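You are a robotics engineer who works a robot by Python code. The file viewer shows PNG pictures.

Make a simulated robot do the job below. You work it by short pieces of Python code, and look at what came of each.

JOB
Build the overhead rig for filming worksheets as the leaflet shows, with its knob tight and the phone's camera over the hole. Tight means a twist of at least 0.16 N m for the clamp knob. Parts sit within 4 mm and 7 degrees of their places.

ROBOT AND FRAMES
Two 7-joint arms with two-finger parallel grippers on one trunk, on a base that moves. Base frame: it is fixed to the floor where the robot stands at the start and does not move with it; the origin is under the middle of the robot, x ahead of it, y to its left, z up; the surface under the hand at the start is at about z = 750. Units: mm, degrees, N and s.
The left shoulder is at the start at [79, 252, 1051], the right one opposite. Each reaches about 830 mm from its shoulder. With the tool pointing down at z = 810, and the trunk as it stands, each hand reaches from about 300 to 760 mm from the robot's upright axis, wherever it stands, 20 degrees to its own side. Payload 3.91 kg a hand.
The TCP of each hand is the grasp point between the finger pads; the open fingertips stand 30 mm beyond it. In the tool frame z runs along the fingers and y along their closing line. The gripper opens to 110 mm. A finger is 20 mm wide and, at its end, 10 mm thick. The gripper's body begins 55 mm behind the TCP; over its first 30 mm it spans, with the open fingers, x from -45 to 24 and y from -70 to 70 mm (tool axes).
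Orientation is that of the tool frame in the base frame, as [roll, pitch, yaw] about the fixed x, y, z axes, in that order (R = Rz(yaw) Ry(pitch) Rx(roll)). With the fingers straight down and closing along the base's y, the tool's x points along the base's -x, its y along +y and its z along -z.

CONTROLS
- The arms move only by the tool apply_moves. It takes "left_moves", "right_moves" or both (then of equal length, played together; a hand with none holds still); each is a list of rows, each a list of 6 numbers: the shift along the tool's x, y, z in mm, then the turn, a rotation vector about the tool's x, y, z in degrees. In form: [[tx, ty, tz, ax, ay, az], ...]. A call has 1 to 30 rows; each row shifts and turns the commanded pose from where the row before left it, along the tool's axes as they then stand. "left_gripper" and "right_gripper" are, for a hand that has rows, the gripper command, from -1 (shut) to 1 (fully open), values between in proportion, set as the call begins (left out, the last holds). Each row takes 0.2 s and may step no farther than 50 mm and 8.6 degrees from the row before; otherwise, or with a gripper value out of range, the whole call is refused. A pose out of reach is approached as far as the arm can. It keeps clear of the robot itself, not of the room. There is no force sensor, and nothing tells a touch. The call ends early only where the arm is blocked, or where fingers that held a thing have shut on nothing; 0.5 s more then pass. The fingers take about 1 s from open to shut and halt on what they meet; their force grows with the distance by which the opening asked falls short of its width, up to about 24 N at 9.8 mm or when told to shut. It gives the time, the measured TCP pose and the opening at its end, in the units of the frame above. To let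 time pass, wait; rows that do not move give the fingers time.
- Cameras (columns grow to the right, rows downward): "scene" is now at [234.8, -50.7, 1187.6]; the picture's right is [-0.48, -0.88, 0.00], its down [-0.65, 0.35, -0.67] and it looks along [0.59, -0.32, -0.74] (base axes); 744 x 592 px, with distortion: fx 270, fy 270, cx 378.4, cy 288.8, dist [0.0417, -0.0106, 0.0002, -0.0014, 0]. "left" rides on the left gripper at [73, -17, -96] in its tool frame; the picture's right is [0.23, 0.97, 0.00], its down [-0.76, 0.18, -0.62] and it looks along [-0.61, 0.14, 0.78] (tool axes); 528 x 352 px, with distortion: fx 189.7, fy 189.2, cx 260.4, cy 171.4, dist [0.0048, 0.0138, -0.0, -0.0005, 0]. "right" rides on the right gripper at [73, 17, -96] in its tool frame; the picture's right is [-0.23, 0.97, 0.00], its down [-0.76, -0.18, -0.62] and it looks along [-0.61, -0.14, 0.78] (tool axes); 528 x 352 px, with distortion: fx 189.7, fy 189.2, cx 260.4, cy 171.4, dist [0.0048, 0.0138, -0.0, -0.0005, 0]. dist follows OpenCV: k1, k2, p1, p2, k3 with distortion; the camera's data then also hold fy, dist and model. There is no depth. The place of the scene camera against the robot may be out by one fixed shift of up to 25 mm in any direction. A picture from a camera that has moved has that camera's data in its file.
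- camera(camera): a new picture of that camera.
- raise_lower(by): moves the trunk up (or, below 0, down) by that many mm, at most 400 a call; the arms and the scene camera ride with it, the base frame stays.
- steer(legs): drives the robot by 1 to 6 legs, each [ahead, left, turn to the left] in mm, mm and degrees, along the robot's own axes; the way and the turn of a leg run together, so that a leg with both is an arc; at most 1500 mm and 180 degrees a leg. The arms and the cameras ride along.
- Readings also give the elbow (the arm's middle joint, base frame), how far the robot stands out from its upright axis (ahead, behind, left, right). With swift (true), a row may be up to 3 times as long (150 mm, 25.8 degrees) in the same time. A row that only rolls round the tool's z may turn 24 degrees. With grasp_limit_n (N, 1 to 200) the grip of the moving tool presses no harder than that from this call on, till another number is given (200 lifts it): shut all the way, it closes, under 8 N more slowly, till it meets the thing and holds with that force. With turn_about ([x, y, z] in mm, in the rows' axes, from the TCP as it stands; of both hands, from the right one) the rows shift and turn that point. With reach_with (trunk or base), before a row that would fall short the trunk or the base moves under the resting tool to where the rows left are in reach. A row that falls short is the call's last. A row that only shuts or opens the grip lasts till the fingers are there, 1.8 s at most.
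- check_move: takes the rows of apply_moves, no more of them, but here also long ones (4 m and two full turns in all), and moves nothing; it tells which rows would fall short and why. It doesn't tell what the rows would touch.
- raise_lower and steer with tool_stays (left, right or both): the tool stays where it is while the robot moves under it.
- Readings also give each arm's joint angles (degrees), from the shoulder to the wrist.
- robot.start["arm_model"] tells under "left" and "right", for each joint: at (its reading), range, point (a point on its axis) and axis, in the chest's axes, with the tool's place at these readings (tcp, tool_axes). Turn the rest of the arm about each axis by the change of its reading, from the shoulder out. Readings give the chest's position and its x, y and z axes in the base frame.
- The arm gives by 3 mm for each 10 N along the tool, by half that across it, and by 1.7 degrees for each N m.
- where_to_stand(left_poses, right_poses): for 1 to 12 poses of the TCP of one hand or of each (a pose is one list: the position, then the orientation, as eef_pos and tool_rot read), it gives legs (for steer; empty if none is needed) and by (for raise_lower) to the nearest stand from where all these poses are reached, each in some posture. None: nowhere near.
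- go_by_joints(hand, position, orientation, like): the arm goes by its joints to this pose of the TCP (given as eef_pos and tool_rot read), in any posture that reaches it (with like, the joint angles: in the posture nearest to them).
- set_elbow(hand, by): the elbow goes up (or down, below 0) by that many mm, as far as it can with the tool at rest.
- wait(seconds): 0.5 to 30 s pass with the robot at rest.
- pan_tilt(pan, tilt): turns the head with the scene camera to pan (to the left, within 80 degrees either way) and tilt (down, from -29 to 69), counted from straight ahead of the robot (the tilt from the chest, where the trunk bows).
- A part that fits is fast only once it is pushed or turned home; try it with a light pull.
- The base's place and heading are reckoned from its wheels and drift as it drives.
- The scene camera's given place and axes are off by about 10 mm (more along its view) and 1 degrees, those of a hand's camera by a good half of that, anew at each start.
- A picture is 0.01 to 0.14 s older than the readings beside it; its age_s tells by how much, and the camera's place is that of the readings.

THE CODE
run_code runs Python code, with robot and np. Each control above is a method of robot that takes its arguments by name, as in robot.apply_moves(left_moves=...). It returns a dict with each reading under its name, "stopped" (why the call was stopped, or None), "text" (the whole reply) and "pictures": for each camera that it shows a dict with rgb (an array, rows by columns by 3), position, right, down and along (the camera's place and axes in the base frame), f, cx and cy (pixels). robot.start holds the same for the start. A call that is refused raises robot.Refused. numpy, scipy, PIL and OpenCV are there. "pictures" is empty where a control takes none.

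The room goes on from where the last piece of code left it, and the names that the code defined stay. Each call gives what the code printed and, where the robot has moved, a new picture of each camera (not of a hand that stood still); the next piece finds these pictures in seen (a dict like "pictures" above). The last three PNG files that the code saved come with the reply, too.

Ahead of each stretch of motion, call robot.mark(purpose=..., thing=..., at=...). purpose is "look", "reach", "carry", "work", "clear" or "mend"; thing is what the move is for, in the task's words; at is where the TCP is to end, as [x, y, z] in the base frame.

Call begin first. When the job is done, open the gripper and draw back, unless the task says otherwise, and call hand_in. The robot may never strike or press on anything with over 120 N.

Request:
begin()

```text
The code runs in /workdir/runs/start0.
time: 0.0
left_eef_pos: [474.5, -41.2, 1103.3]
left_tool_rot: [180.0, -0.1, -179.8]
left_finger_gap: 110.1
left_joint angles: [139.6, -0.1, -68.0, 73.4, 101.0, -115.2, 79.3]
left_elbow: [392.0, 222.7, 1158.4]
right_eef_pos: [395.3, -477.6, 1111.7]
right_tool_rot: [-180.0, 0.0, 179.9]
right_finger_gap: 109.8
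right_joint angles: [31.1, 115.6, 24.0, 98.5, 119.6, -105.6, 18.6]
right_elbow: [110.2, -545.8, 1203.4]
trunk travel left (down, up): [-313.0, 201.0]
robot x, y, heading: [1.4, -1.8, -0.1]
stands out: [520.0, 314.0, 315.0, 621.0]
chest position: [61.9, 0.5, 1061.8]
chest axes: [[0.8396, 0.0, -0.5432], [0.0, 1.0, 0.0], [0.5432, 0.0, 0.8396]]
head pan, tilt: [-28.6, 47.7]
at 0 s; pictures: scene, right, left
```

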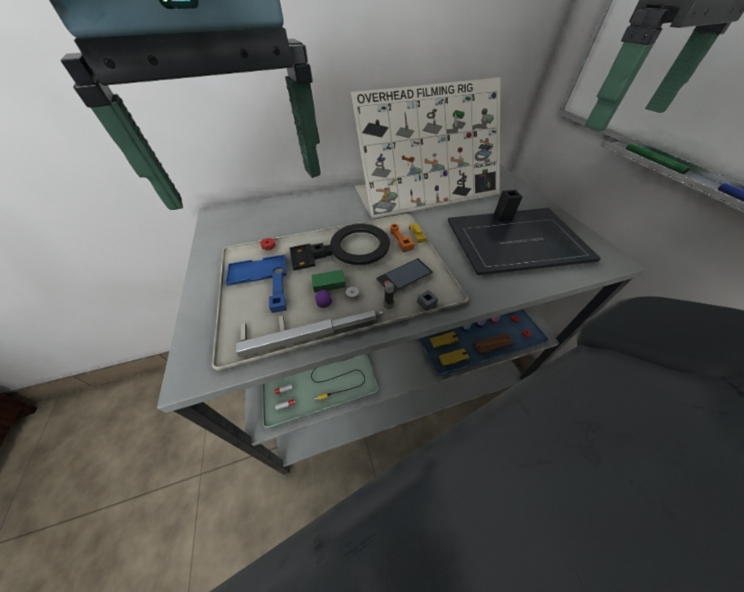

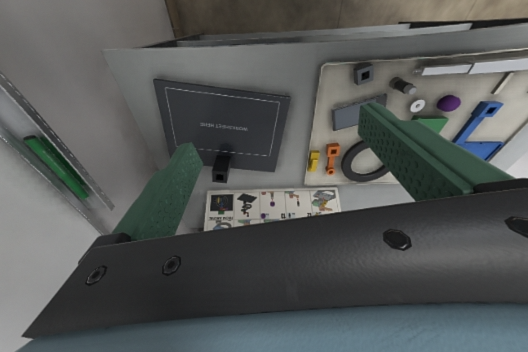

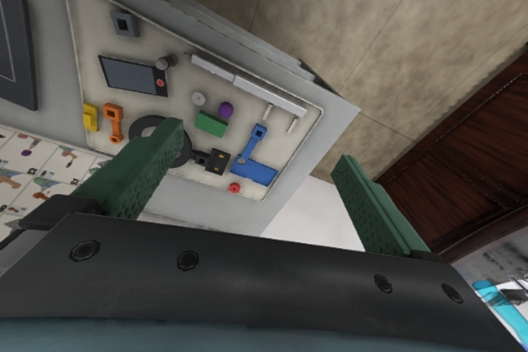

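```python
import cv2, numpy as np
from PIL import Image
print(robot.start.keys())
P=robot.start['pictures']
for k,v in P.items():
    print(k,{a:(b if a!='rgb' else b.shape) for a,b in v.items()})
print(robot.start['arm_model'])
def crop(im,x0,y0,x1,y1,s,name):
    c=im[y0:y1,x0:x1]
    c=cv2.resize(c,None,fx=s,fy=s,interpolation=cv2.INTER_CUBIC)
    Image.fromarray(c).save(name)
crop(P['scene']['rgb'],340,70,520,225,7,'a.png')
crop(P['scene']['rgb'],200,200,480,380,5,'b.png')
```

```text
dict_keys(['stopped', 'text', 'time', 'left_eef_pos', 'left_tool_rot', 'left_finger_gap', 'left_joint angles', 'left_elbow', 'right_eef_pos', 'right_tool_rot', 'right_finger_gap', 'right_joint angles', 'right_elbow', 'trunk travel left (down, up)', 'robot x, y, heading', 'stands out', 'chest position', 'chest axes', 'head pan, tilt', 'pictures', 'arm_model'])
scene {'position': array([ 234.8,  -50.7, 1187.6]), 'right': array([-0.4783, -0.8782,  0.    ]), 'down': array([-0.65  ,  0.3541, -0.6724]), 'along': array([ 0.5905, -0.3216, -0.7402]), 'f': 270.0, 'cx': 378.4, 'cy': 288.8, 'fy': 270.0, 'dist': array([ 0.0417, -0.0106,  0.0002, -0.0014,  0.    ]), 'model': 'radial', 'age_s': 0.033, 'rgb': (592, 744, 3)}
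right {'position': array([ 321.8, -461.8, 1207.7]), 'right': array([ 2.274e-01,  9.738e-01, -4.000e-04]), 'down': array([ 0.7606, -0.1774,  0.6244]), 'along': array([ 0.608 , -0.1423, -0.7811]), 'f': 189.7, 'cx': 260.4, 'cy': 171.4, 'fy': 189.2, 'dist': array([ 0.0048,  0.0138, -0.    , -0.0005,  0.    ]), 'model': 'radial', 'age_s': 0.036, 'rgb': (352, 528, 3)}
left {'position': array([ 401.7,  -60.2, 1199.9]), 'right': array([-0.2286,  0.9735, -0.    ]), 'down': array([0.7614, 0.1788, 0.6231]), 'along': array([ 0.6066,  0.1424, -0.7821]), 'f': 189.7, 'cx': 260.4, 'cy': 171.4, 'fy': 189.2, 'dist': array([ 0.0048,  0.0138, -0.    , -0.0005,  0.    ]), 'model': 'radial', 'age_s': 0.043, 'rgb': (352, 528, 3)}
{'left': {'at': [139.56, -0.09, -68.0, 73.4, 100.98, -115.17, 79.3], 'range': [[-66.0, 170.0], [-23.0, 147.0], [-147.0, 147.0], [2.0, 144.0], [-164.0, 164.0], [-115.0, 115.0], [-172.0, 172.0]], 'point': [[20.0, 182.0, 0.0], [20.0, 252.0, 0.0], [84.8, 251.8, 76.0], [227.3, 223.7, 260.6], [239.6, 144.2, 324.5], [221.1, -41.5, 418.4], [251.0, -41.5, 372.2]], 'axis': [[0.0, -1.0, 0.0], [-0.7611, 0.0, 0.6486], [-0.6486, 0.0015, -0.7611], [0.7053, -0.3746, -0.6018], [0.0889, 0.889, -0.4492], [-0.8248, -0.1872, -0.5336], [-0.5432, 0.0002, 0.8396]], 'slides': [False, False, False, False, False, False, False], 'tcp': [324.3, -41.5, 258.9], 'tool_axes': [[-0.8396, -0.0016, -0.5432], [-0.0012, 1.0, -0.001], [0.5432, -0.0002, -0.8396]]}, 'right': {'at': [31.08, 115.56, 24.0, 98.51, 119.65, -105.64, 18.6], 'range': [[-66.0, 170.0], [-23.0, 147.0], [-147.0, 147.0], [2.0, 144.0], [-164.0, 164.0], [-115.0, 115.0], [-172.0, 172.0]], 'point': [[20.0, -182.0, 0.0], [20.0, -252.0, 0.0], [-2.2, -342.1, 36.9], [-36.3, -547.0, 146.6], [20.6, -542.7, 232.0], [150.0, -478.6, 383.0], [179.9, -478.6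, 336.8]], 'axis': [[0.0, -1.0, 0.0], [-0.8565, 0.0, -0.5162], [-0.2227, -0.9021, 0.3696], [-0.7738, 0.3942, 0.4958], [0.6194, 0.3072, 0.7225], [0.2677, -0.9478, 0.1735], [0.5437, -0.0001, -0.8393]], 'slides': [False, False, False, False, False, False, False], 'tcp': [253.3, -478.6, 223.5], 'tool_axes': [[-0.8393, -0.0001, -0.5437], [0.0, 1.0, -0.0001], [0.5437, -0.0001, -0.8393]]}}
at 0 s; pictures: a.png, b.png
```

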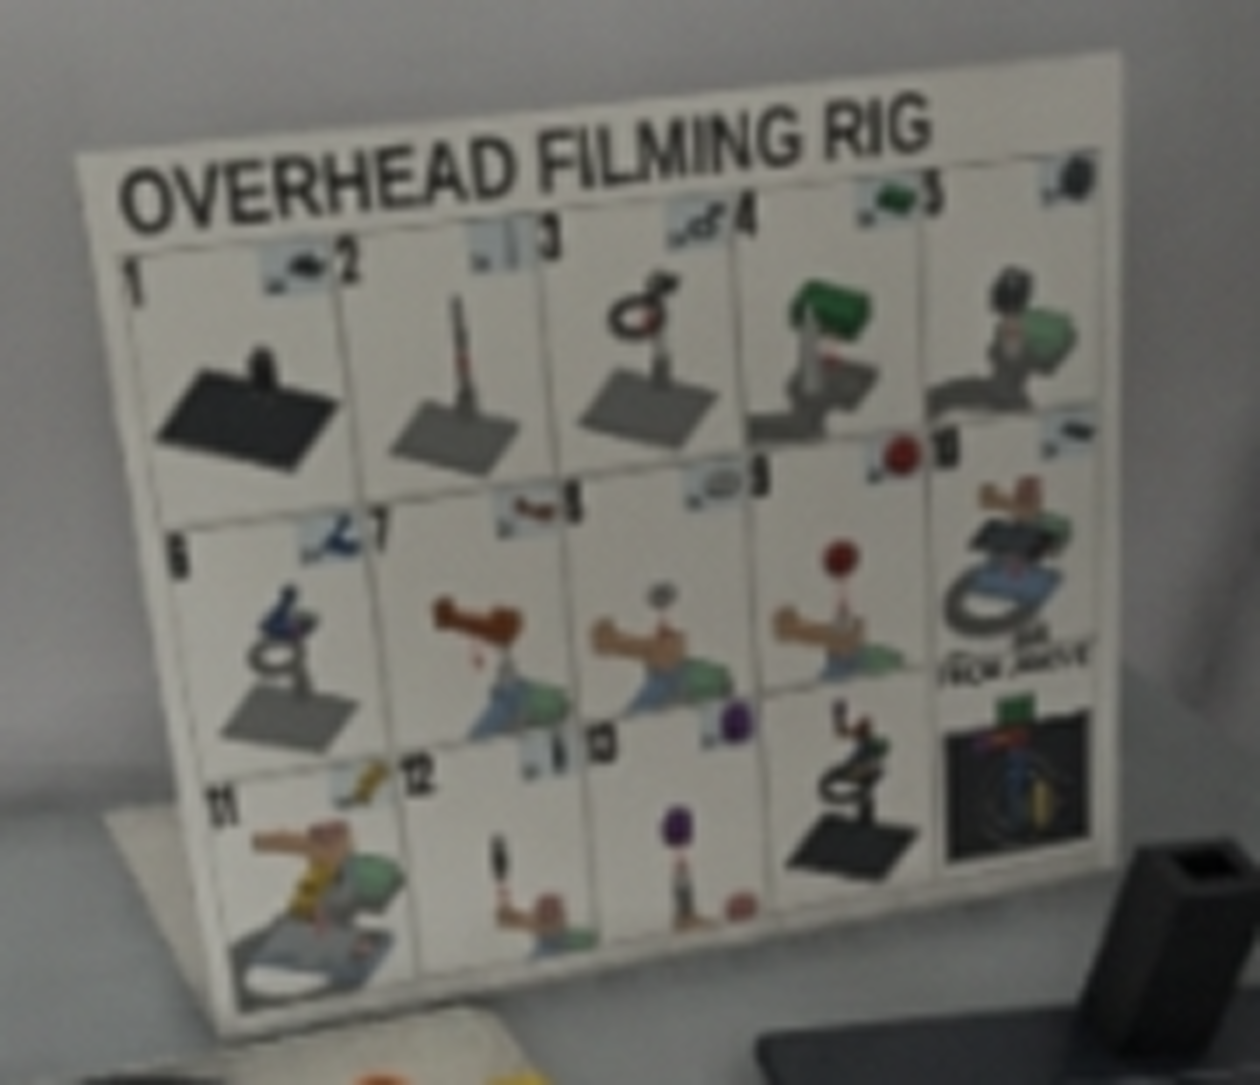

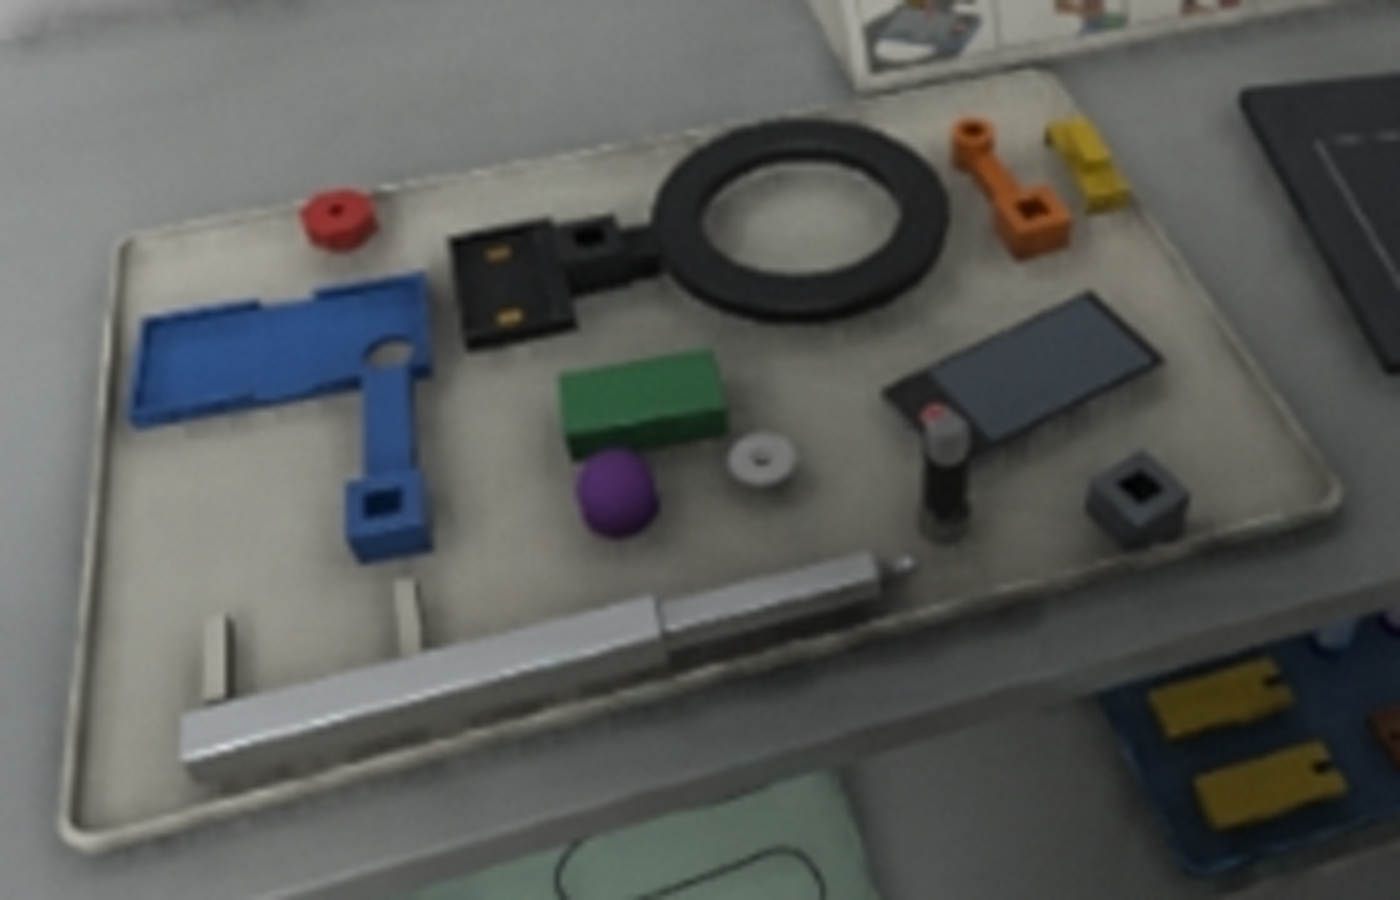

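```python
from scipy.spatial.transform import Rotation as Rot
from scipy.optimize import least_squares
np.set_printoptions(precision=2,suppress=True,linewidth=160)
def K(c): return np.array([[c['f'],0,c['cx']],[0,c['fy'],c['cy']],[0,0,1.]])
def RC(c):
    R=np.stack([c['right'],c['down'],c['along']],1)
    u,s,vt=np.linalg.svd(R); return u@vt
def ray(c,uv):
    p=cv2.undistortPointsIter(np.array(uv,float).reshape(-1,1,2),K(c),np.array(c['dist'],float),None,None,(3,100,1e-9)).reshape(-1,2)
    d=np.c_[p,np.ones(len(p))]@RC(c).T
    return d/np.linalg.norm(d,axis=1)[:,None]
def onz(c,uv,z):
    d=ray(c,uv); o=np.array(c['position'])
    return o+d*((z-o[2])/d[:,2])[:,None]
def proj(c,X):
    X=np.array(X,float).reshape(-1,3)
    Y=(X-c['position'])@RC(c)
    x=Y[:,0]/Y[:,2];y=Y[:,1]/Y[:,2]
    k1,k2,p1,p2,k3=c['dist'];r2=x*x+y*y
    q=1+k1*r2+k2*r2*r2+k3*r2**3
    xd=x*q+2*p1*x*y+p2*(r2+2*x*x); yd=y*q+p1*(r2+2*y*y)+2*p2*x*y
    o=np.c_[c['f']*xd+c['cx'],c['fy']*yd+c['cy']]
    o[(Y[:,2]<=0)|(r2>4.2)]=-1000
    return o
def plane_view(c,O,U,V,w,h,s,interp=cv2.INTER_CUBIC):
    # picture of the plane O+U*a+V*b ; a right, b down; s px/mm
    a,b=np.meshgrid(np.arange(int(w*s))/s,np.arange(int(h*s))/s)
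    X=np.array(O)+a[...,None]*np.array(U)+b[...,None]*np.array(V)
    uv=proj(c,X.reshape(-1,3)).reshape(*a.shape,2).astype(np.float32)
    return cv2.remap(c['rgb'],uv[...,0],uv[...,1],interp)
def top(c,z,x0,x1,y0,y1,s,name=None,grid=50,gain=1.0):
    im=plane_view(c,[x1,y1,z],[0,-1,0],[-1,0,0],y1-y0,x1-x0,s)
    im=np.clip(im.astype(float)*gain,0,255).astype(np.uint8)
    if grid:
        ov=im.copy()
        for x in range(int(np.ceil(x0/grid)*grid),int(x1)+1,grid):
            r=int(round((x1-x)*s)); cv2.line(ov,(0,r),(im.shape[1],r),(255,255,0),1)
        for y in range(int(np.ceil(y0/grid)*grid),int(y1)+1,grid):
            r=int(round((y1-y)*s)); cv2.line(ov,(r,0),(r,im.shape[0]),(255,255,0),1)
        im=cv2.addWeighted(im,.75,ov,.25,0)
        for x in range(int(np.ceil(x0/grid)*grid),int(x1)+1,grid):
            r=int(round((x1-x)*s)); cv2.putText(im,str(x),(2,r-2),0,.4,(255,255,0),1)
        for y in range(int(np.ceil(y0/grid)*grid),int(y1)+1,grid):
            r=int(round((y1-y)*s)); cv2.putText(im,str(y),(r+2,12),0,.4,(255,255,0),1)
    if name: Image.fromarray(im).save(name)
    return im
def tri(obs):
    A=np.zeros((3,3));b=np.zeros(3)
    for c,uv in obs:
        d=ray(c,uv)[0];M=np.eye(3)-np.outer(d,d);A+=M;b+=M@c['position']
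    X=np.linalg.solve(A,b)
    return X,[np.round(proj(c,X)[0]-np.array(uv),1) for c,uv in obs]
P0=P
top(P['scene'],755,250,950,-800,150,1.4,'a.png')
top(P['left'],755,250,950,-800,150,1.4,'b.png')
top(P['right'],755,250,950,-800,150,1.4,'c.png');
```

```text
at 0 s; pictures: a.png, b.png, c.png
```

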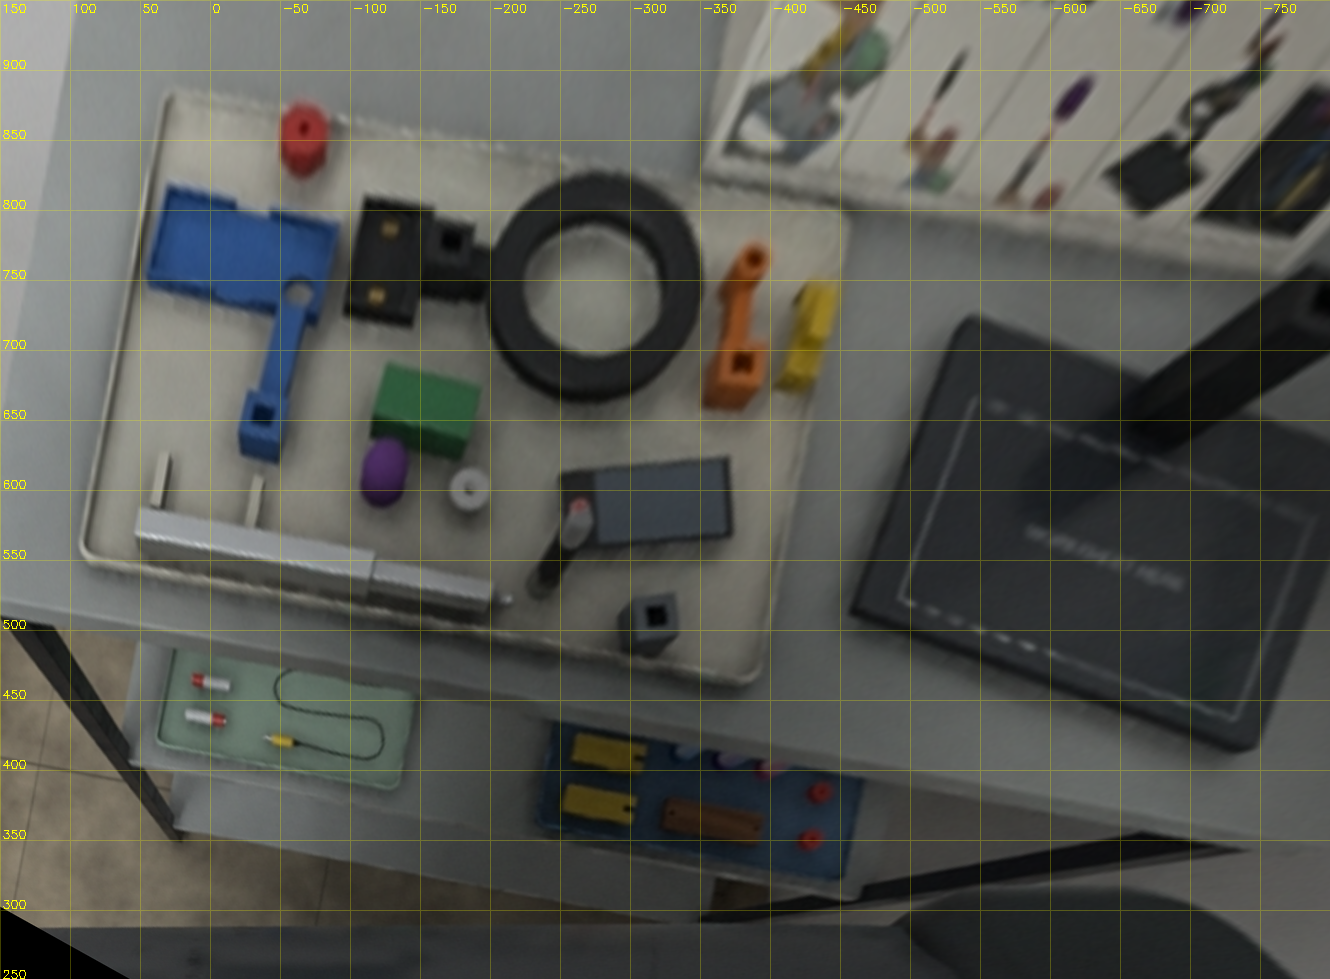

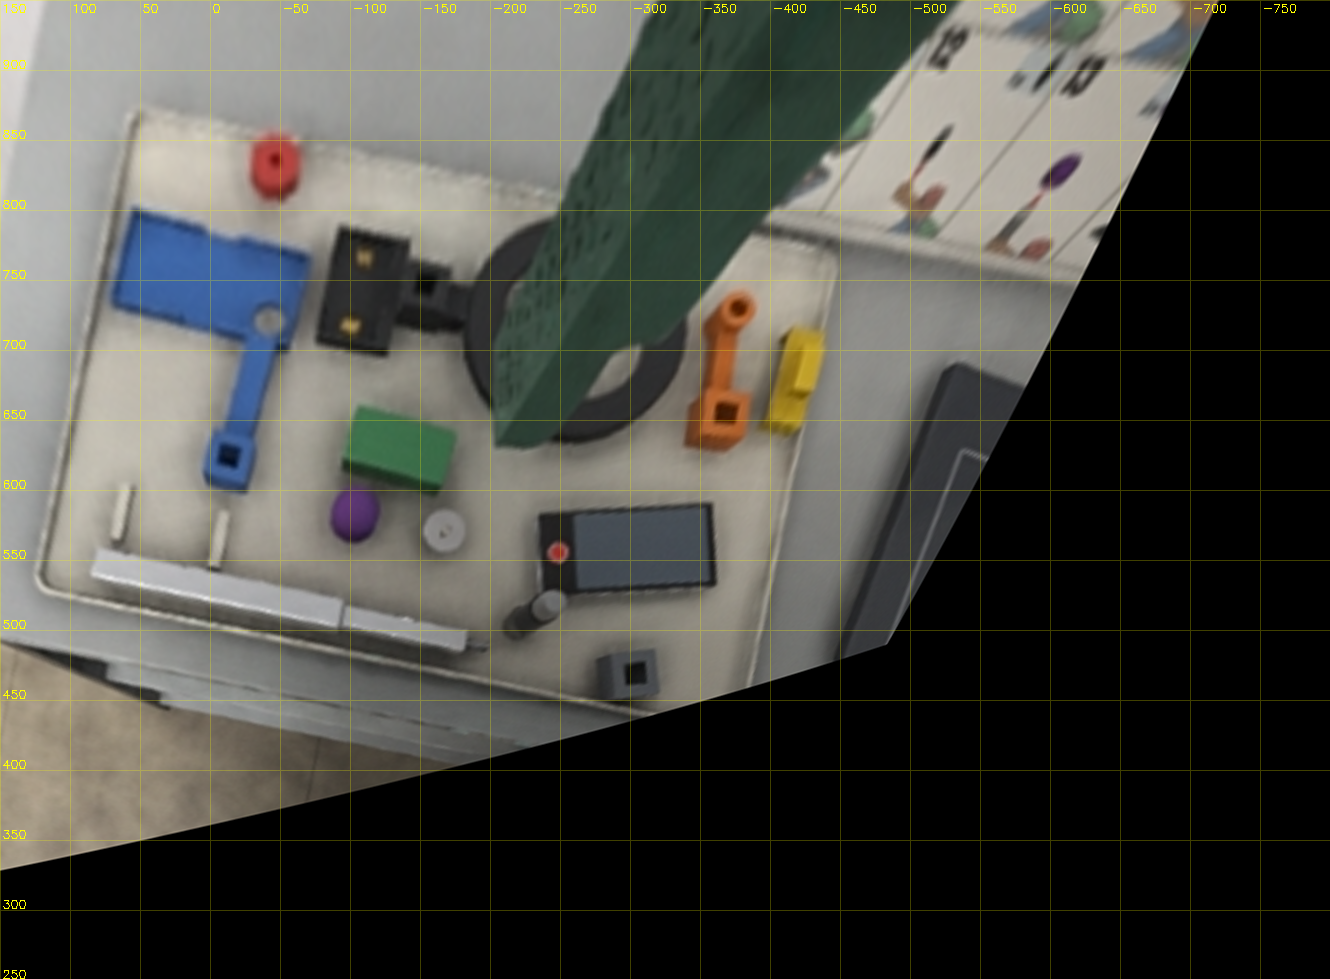

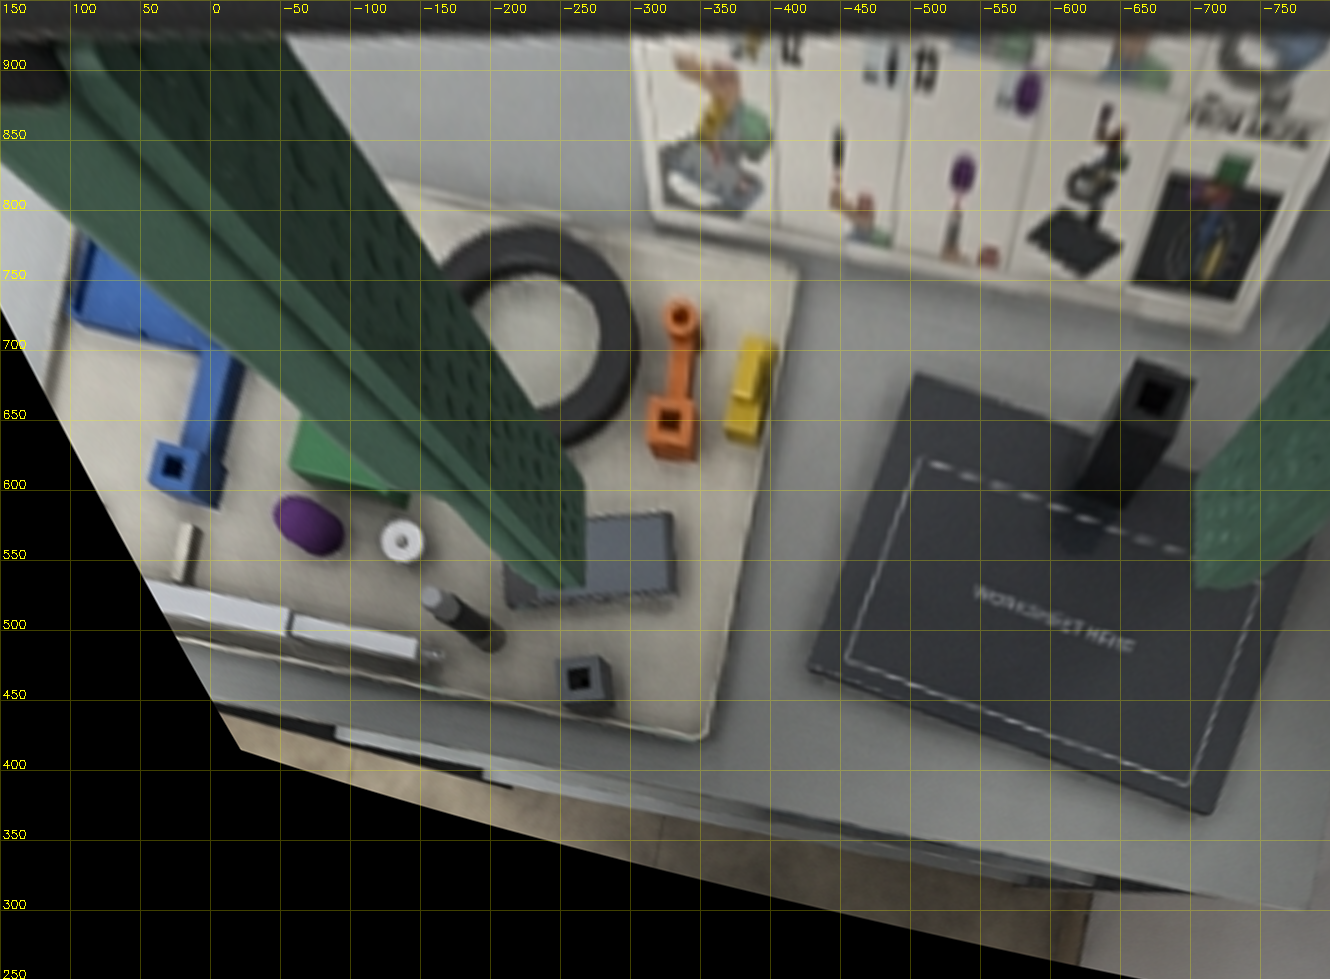

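```python
def zoom(c,x0,y0,x1,y1,s,name=None,gain=1.0,gamma=1.0,step=10,pts=None,segs=None):
    im=c['rgb'] if isinstance(c,dict) else c
    u,v=np.meshgrid(x0+np.arange(int((x1-x0)*s))/s,y0+np.arange(int((y1-y0)*s))/s)
    o=cv2.remap(im,u.astype(np.float32),v.astype(np.float32),cv2.INTER_CUBIC)
    o=(np.clip((o/255.*gain),0,1)**gamma*255).astype(np.uint8)
    if step:
        for x in range(int(np.ceil(x0/step)*step),int(x1),step):
            r=int((x-x0)*s); cv2.line(o,(r,0),(r,6),(255,255,0),1); cv2.putText(o,str(x),(r+2,16),0,.35,(255,255,0),1)
        for y in range(int(np.ceil(y0/step)*step),int(y1),step):
            r=int((y-y0)*s); cv2.line(o,(0,r),(6,r),(255,255,0),1); cv2.putText(o,str(y),(8,r+4),0,.35,(255,255,0),1)
    f=lambda p:(int(round((p[0]-x0)*s*16)),int(round((p[1]-y0)*s*16)))
    if pts is not None:
        for p in pts: cv2.circle(o,f(p),40,(255,0,255),1,cv2.LINE_AA,4)
    if segs is not None:
        for a,b in segs:
            q=proj(c,np.linspace(a,b,6))
            if (q>-900).all():
                for i in range(5): cv2.line(o,f(q[i]),f(q[i+1]),(255,0,255),1,cv2.LINE_AA,4)
    if name: Image.fromarray(o).save(name)
    return o
zoom(P['right'],0,0,528,260,3,'a.png',step=20)
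zoom(P['left'],0,0,400,260,4,'b.png',step=20)
zoom(P['scene'],400,60,744,380,4,'c.png',step=20,gamma=.7);
```

```text
at 0 s; pictures: a.png, b.png, c.png
```

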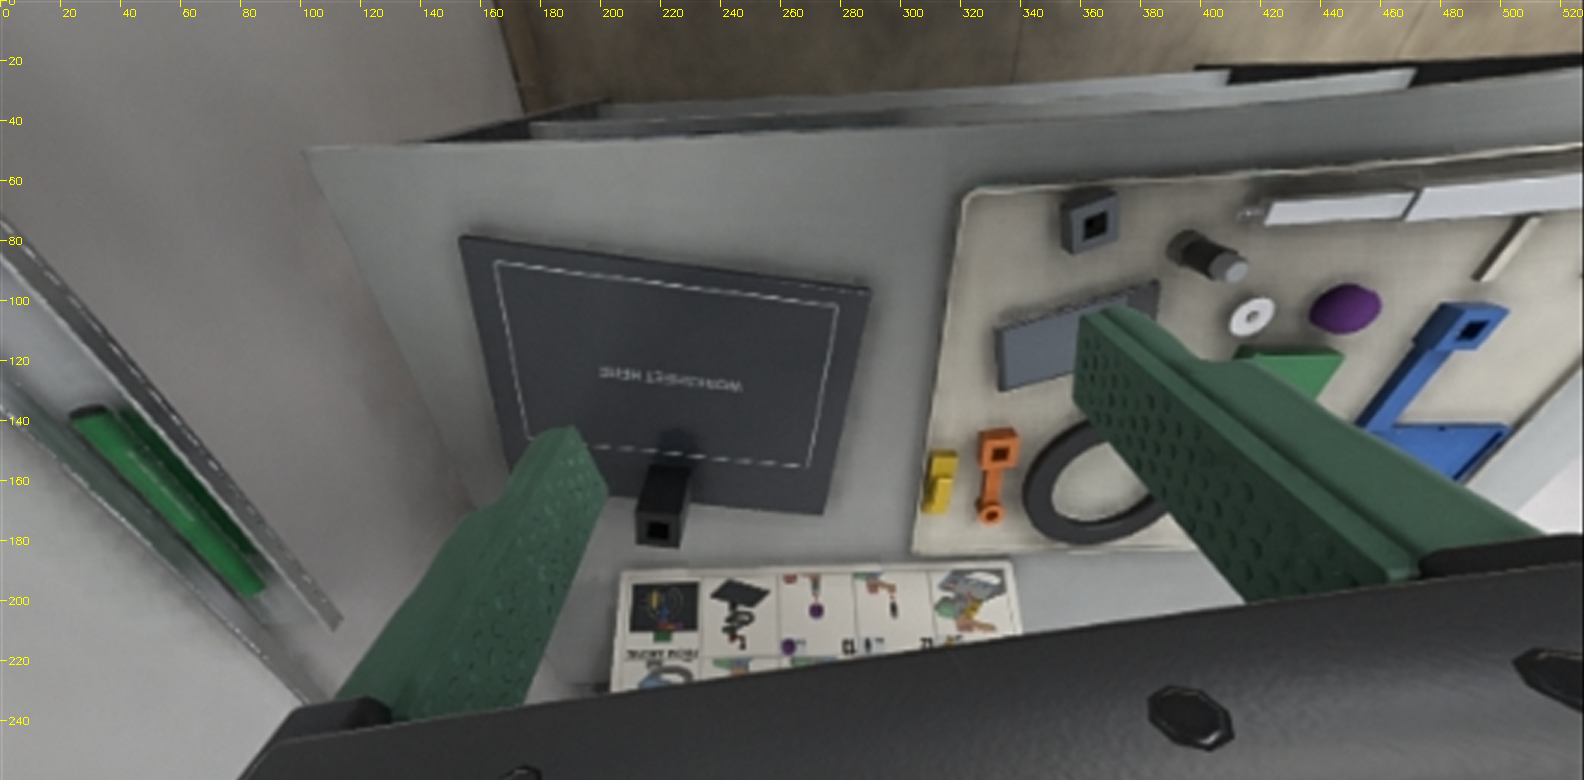

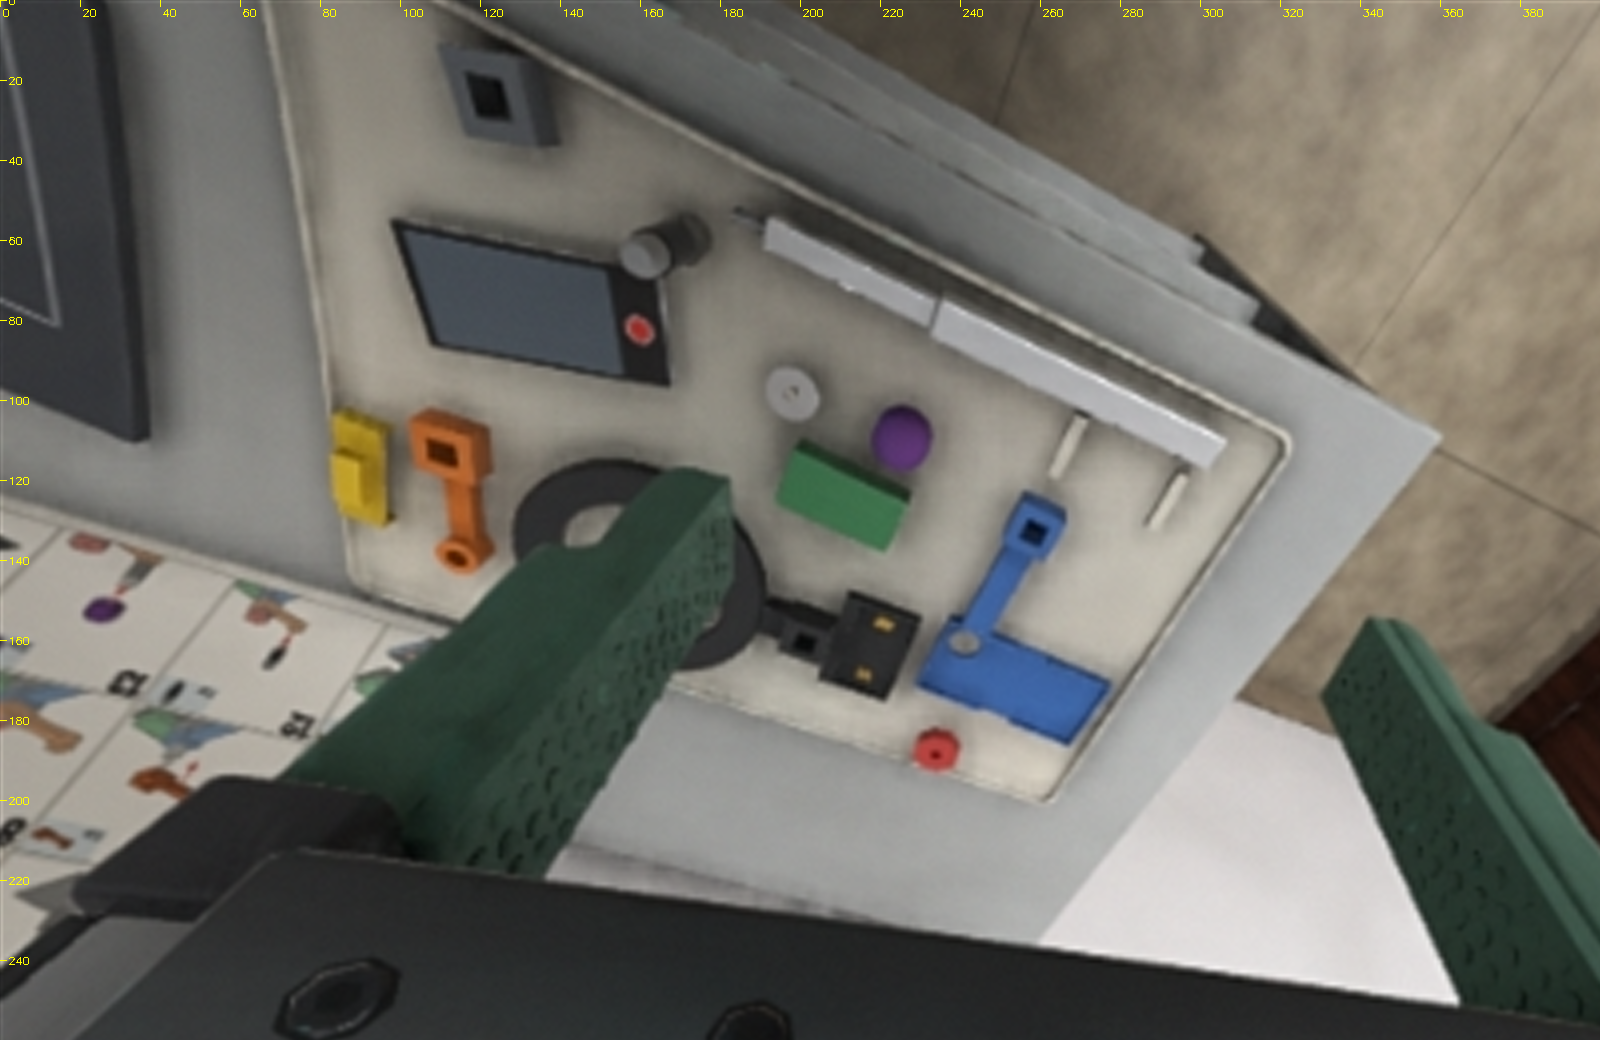

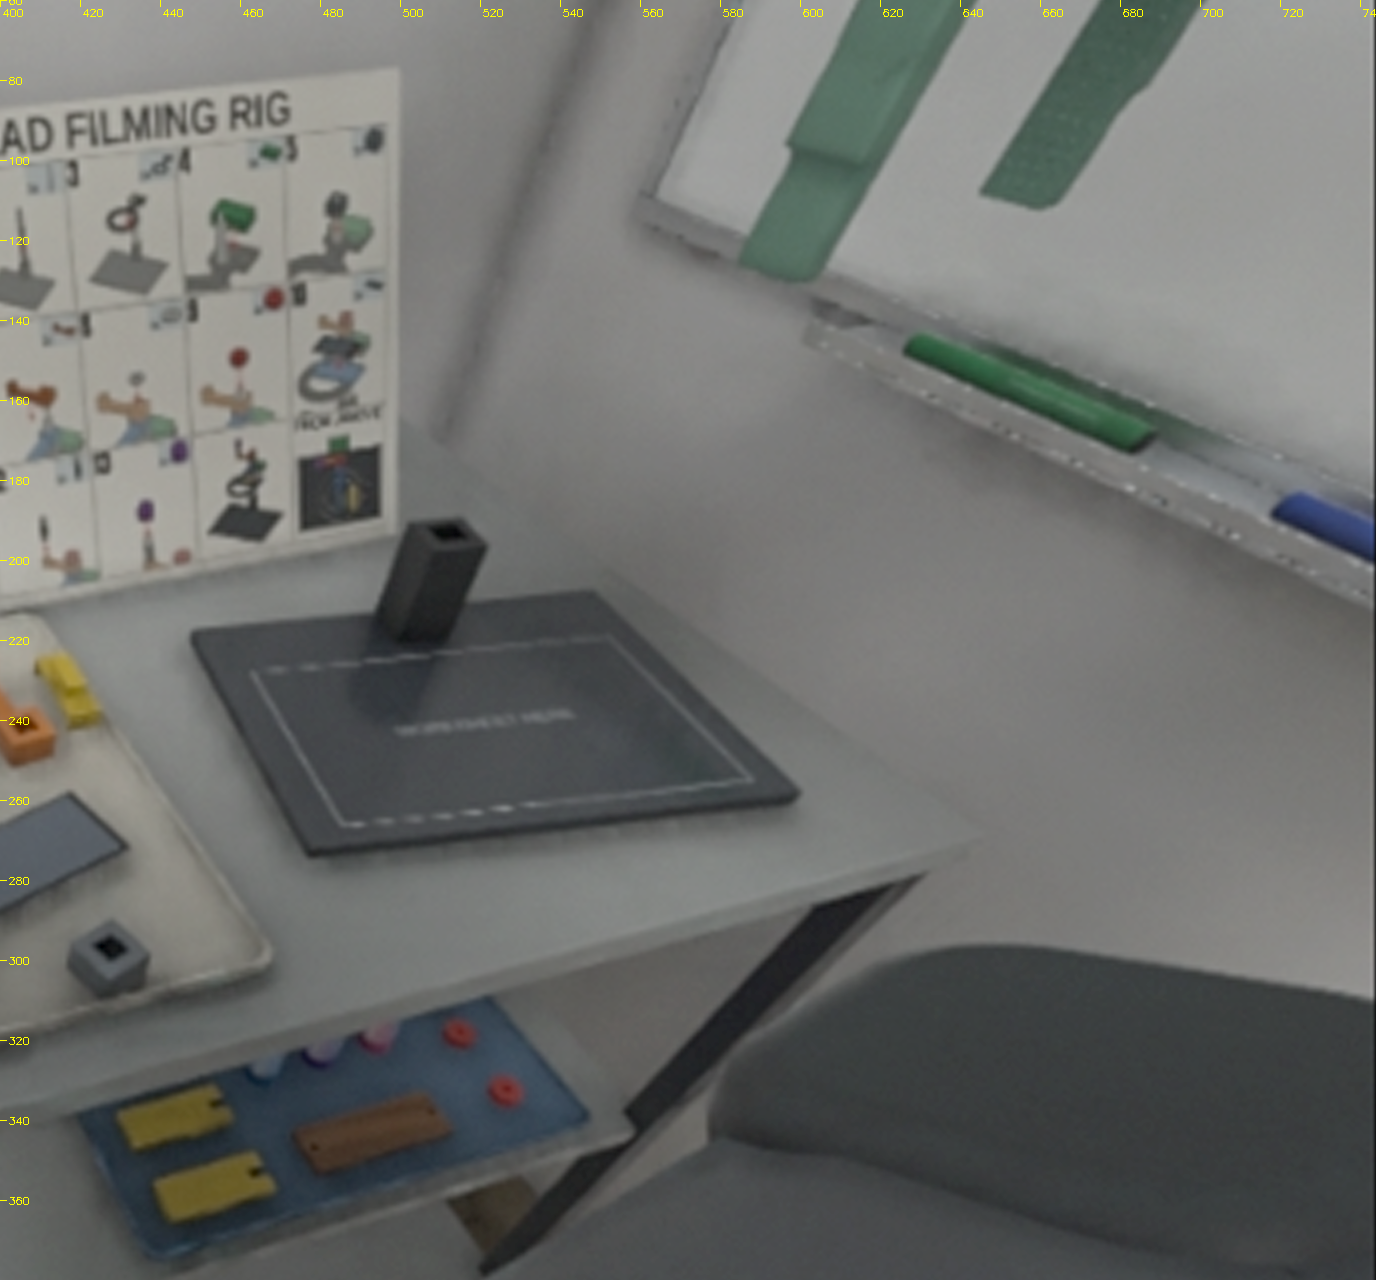

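```python
FR={}   # frames: key -> picture dict (raw), with 'cam'
def keep(key,pics,only=None):
    for k,v in pics.items():
        if only and k not in only: continue
        d=dict(v); d['cam']=k; FR[f'{k[0]}{key}']=d
keep(0,P0)
CAL={k:np.zeros(6) for k in ['scene','left','right']}
def corr(c,p):
    R=RC(c); d=dict(c); d['position']=np.array(c['position'])+R@p[:3]
    R2=R@Rot.from_rotvec(np.radians(p[3:6])).as_matrix()
    d['right'],d['down'],d['along']=R2.T; return d
def C(key): return corr(FR[key],CAL[FR[key]['cam']])
OBS={
'spacer':{'s0':(427.4,297.0),'r0':(365,74.7),'l0':(121.75,24.5)},
'or_sq':{'s0':(406.2,241.4),'r0':(333.3,151),'l0':(110.5,113)},
'or_rd':{'s0':(394.2,225.8),'r0':(330.3,171.7),'l0':(113.75,139.25)},
'washer':{'s0':(352,291.4),'r0':(417.3,105.3),'l0':(198,98.25)},
'blue':{'s0':(276.2,300),'r0':(490.7,109.7),'l0':(258.25,132.75)},
'knob':{'s0':(267,241.6),'l0':(233.75,188.75)},
'ringhub':{'s0':(317.6,246.6),'l0':(201.25,161)},
'gold_n':{'s0':(301.6,263),'l0':(221,155.75)},
'gold_f':{'s0':(299.2,250.2),'l0':(216,168.25)},
'ph_fr':{'s0':(417.6,257.8),'r0':(333.7,130.3),'l0':(107.75,86.75)},
'ph_nr':{'s0':(432.4,271.2),'r0':(332.7,110.7),'l0':(97.75,55)},
'ph_fl':{'s0':(376,277.2),'l0':(167.5,96.5)},
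'd_bl':{'s0':(463,228),'r0':(269.3,155.3),'l0':(14.5,81.25)},
'd_fl':{'s0':(485.75,266.5),'r0':(279.3,102)},
'd_fr':{'s0':(588.25,254.75),'r0':(165,87)},
'socket':{'s0':(511.5,192.75),'r0':(219.3,176.7)},
'mk_f':{'s0':(628,146.5),'r0':(85.7,196.7)},
'mk_n':{'s0':(686,170),'r0':(29.3,137.3)},
't_fr':{'s0':(644.5,268.75),'r0':(101,50)},
't_fl':{'s0':(158,407),'l0':(360.25,109)},
'p13':{'s0':(436.5,187.75),'r0':(272,203.3),'l0':(25.75,152.25)},
}
names=list(OBS); cams=['scene','left','right']
sig={'scene':[15,15,20,1,1,1],'left':[4,4,6,.5,.5,.5],'right':[4,4,6,.5,.5,.5]}
X0=np.array([tri([(FR[k],uv) for k,uv in OBS[n].items()])[0] for n in names])
def res(p):
    cal={k:p[6*i:6*i+6] for i,k in enumerate(cams)}; X=p[18:].reshape(-1,3); r=[]
    cs={k:corr(FR[k],cal[FR[k]['cam']]) for k in ['s0','l0','r0']}
    for n,x in zip(names,X):
        for k,uv in OBS[n].items(): r+=list((proj(cs[k],x)[0]-uv)/.4)
    for k in cams: r+=list(cal[k]/sig[k])
    D=dict(zip(names,X))
    for a,b in [('d_bl','d_fl'),('d_fr','d_fl'),('t_fr','t_fl'),('ph_fr','ph_nr'),('ph_fr','ph_fl')]: r.append((D[a][2]-D[b][2])/.3)
    return np.array(r)
s=least_squares(res,np.r_[np.zeros(18),X0.ravel()],loss='soft_l1')
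print(s.x[:18].reshape(3,6),np.std(s.fun))
for i,k in enumerate(cams): CAL[k]=s.x[6*i:6*i+6]
D0=dict(zip(names,s.x[18:].reshape(-1,3)))
for n,x0 in zip(names,X0): print(n,D0[n],x0)
```

```text
[[ -1.33   6.65 -39.04  -0.83  -0.     0.49]
 [ -0.24  -1.06  -1.28   0.14  -0.14  -0.29]
 [  0.42   1.36   2.62  -0.86  -0.01   0.28]] 0.4879118034169639
spacer [ 461.25 -283.18  799.34] [ 461.2  -280.63  807.53]
or_sq [ 629.49 -341.44  798.27] [ 626.8  -338.28  802.4 ]
or_rd [ 697.07 -349.31  799.02] [ 693.69 -346.28  802.06]
washer [ 555.86 -161.6   789.59] [ 550.51 -163.63  800.66]
blue [599.14 -20.29 799.95] [588.02 -30.69 815.69]
knob [793.84 -49.4  796.43] [775.46 -56.82 814.72]
ringhub [ 709.29 -146.1   803.16] [ 696.58 -146.98  820.59]
gold_n [693.89 -99.21 785.28] [ 678.33 -102.9   808.01]
gold_f [ 736.19 -108.01  788.27] [ 721.07 -111.44  807.51]
ph_fr [ 575.37 -338.32  789.83] [ 573.69 -335.14  794.77]
ph_nr [ 522.04 -341.35  789.86] [ 521.73 -337.62  796.22]
ph_fl [ 567.18 -223.97  789.82] [ 556.31 -215.    819.52]
d_bl [ 611.27 -504.27  789.57] [ 611.99 -499.55  790.96]
d_fl [ 476.82 -454.45  789.59] [ 479.63 -449.84  795.32]
d_fr [ 391.85 -680.48  789.64] [ 399.21 -669.61  798.49]
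socket [ 599.67 -629.56  856.55] [ 609.65 -629.5   849.45]
mk_f [ 515.15 -857.09  946.97] [ 535.55 -877.18  932.08]
mk_n [ 387.02 -824.6   951.24] [ 397.51 -815.53  951.07]
t_fr [ 309.15 -768.77  773.54] [ 320.07 -748.71  790.37]
t_fl [500.95 192.87 773.55] [487.46 150.13 824.43]
p13 [ 763.66 -528.86  822.53] [ 764.07 -524.93  821.17]
at 0 s; pictures: none, as the robot has not moved
```

```python
AM=robot.start['arm_model']
def fk(side,q,full=False):
    m=AM[side]; R=np.eye(3); t=np.zeros(3); pts=[];axs=[]
    for i in range(7):
        a=np.array(m['axis'][i]);a=a/np.linalg.norm(a);p=np.array(m['point'][i])
        pts.append(R@p+t);axs.append(R@a)
        th=np.radians(q[i]-m['at'][i]);Kx=np.array([[0,-a[2],a[1]],[a[2],0,-a[0]],[-a[1],a[0],0]])
        Ri=np.eye(3)+np.sin(th)*Kx+(1-np.cos(th))*Kx@Kx
        t=R@(p-Ri@p)+t;R=R@Ri
    T=R@np.array(m['tcp'])+t; RT=R@np.array(m['tool_axes']).T
    return (T,RT,np.array(pts),np.array(axs)) if full else (T,RT)
def chest(r): return np.array(r['chest position']),np.array(r['chest axes']).T
r=robot.start; cp,cR=chest(r)
T,RT,pts,axs=fk('right',r['right_joint angles'],True)
print(cp+cR@T,cR@RT); print(cp+pts@cR.T)
for q4 in [2,10,20,30,40,60,120,144]:
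    q=list(r['right_joint angles']);q[3]=q4;p=fk('right',q,True)[2];print(q4,np.linalg.norm(p[5]-p[1]))
print(fk('right',[0,0,0,0,0,0,0],True))
# check of scene camera with fingertips
for side in ['left','right']:
    R=Rot.from_euler('xyz',r[side+'_tool_rot'],degrees=True).as_matrix();p=np.array(r[side+'_eef_pos'])
    print(side,proj(C('s0'),[p+R@np.array([x,y,30]) for y in(-55,55) for x in(-10,10)]))
    print(side,proj(C(side[0]+'0'),[p+R@np.array([x,y,30]) for y in(-55,55) for x in(-10,10)]))
print(robot.where_to_stand(right_poses=[[794,-49,812,180,0,180],[600,-630,1090,180,0,180],[461,-283,812,180,0,180],[599,-20,812,180,0,180]])['text'])
print(robot.where_to_stand(right_poses=[[600,-630,1090,180,0,180]])['text'])
top(C('l0'),790,420,850,-430,110,2.6,'a.png');top(C('s0'),790,420,850,-430,110,2.6,'b.png',gain=1.3);
```

```text
[ 396.15 -478.19 1112.15] [[-1.  0.  0.]
 [ 0.  1. -0.]
 [-0. -0. -1.]]
[[  78.69 -181.5  1050.94]
 [  78.69 -251.5  1050.94]
 [  80.08 -341.57 1094.04]
 [ 111.01 -546.39 1204.82]
 [ 205.15 -542.08 1245.65]
 [ 395.81 -477.97 1302.18]
 [ 395.89 -478.03 1247.15]]
2 640.9950513227095
10 642.8423731593246
20 640.7546979662134
30 633.7983030939997
40 622.0263922871244
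60 584.4324820399137
120 372.640198071408
144 256.0057518366426
(array([  20.18, -252.13, -830.07]), array([[-1.,  0., -0.],
       [ 0.,  1., -0.],
       [ 0., -0., -1.]]), array([[  20.  , -182.  ,    0.  ],
       [  20.  , -252.  ,    0.  ],
       [  20.03, -251.97,  -99.86],
       [  50.04, -252.  , -332.84],
       [  20.15, -252.02, -431.11],
       [  20.2 , -252.13, -640.05],
       [  20.18, -252.12, -695.08]]), array([[ 0., -1.,  0.],
       [-1.,  0.,  0.],
       [-0., -0., -1.],
       [-0., -1.,  0.],
       [ 0., -0., -1.],
       [-0., -1.,  0.],
       [-0., -0., -1.]]))
left [[302.35 181.6 ]
 [308.96 190.2 ]
 [184.03 209.92]
 [186.03 221.27]]
left [[190.92 144.06]
 [191.04 119.94]
 [323.94 170.14]
 [334.96 150.64]]
right [[635.06 119.16]
 [651.19 123.66]
 [580.29 136.02]
 [596.07 141.55]]
right [[199.28 163.99]
 [187.93 143.61]
 [336.91 136.68]
 [337.56 111.12]]
legs: [[150.0, -75.0, 0.0], [0.0, 0.0, 60.0]]
by: 200.0
legs: [[150.0, -75.0, 0.0]]
by: 100.0
at 0 s; pictures: scene, a.png, b.png
```

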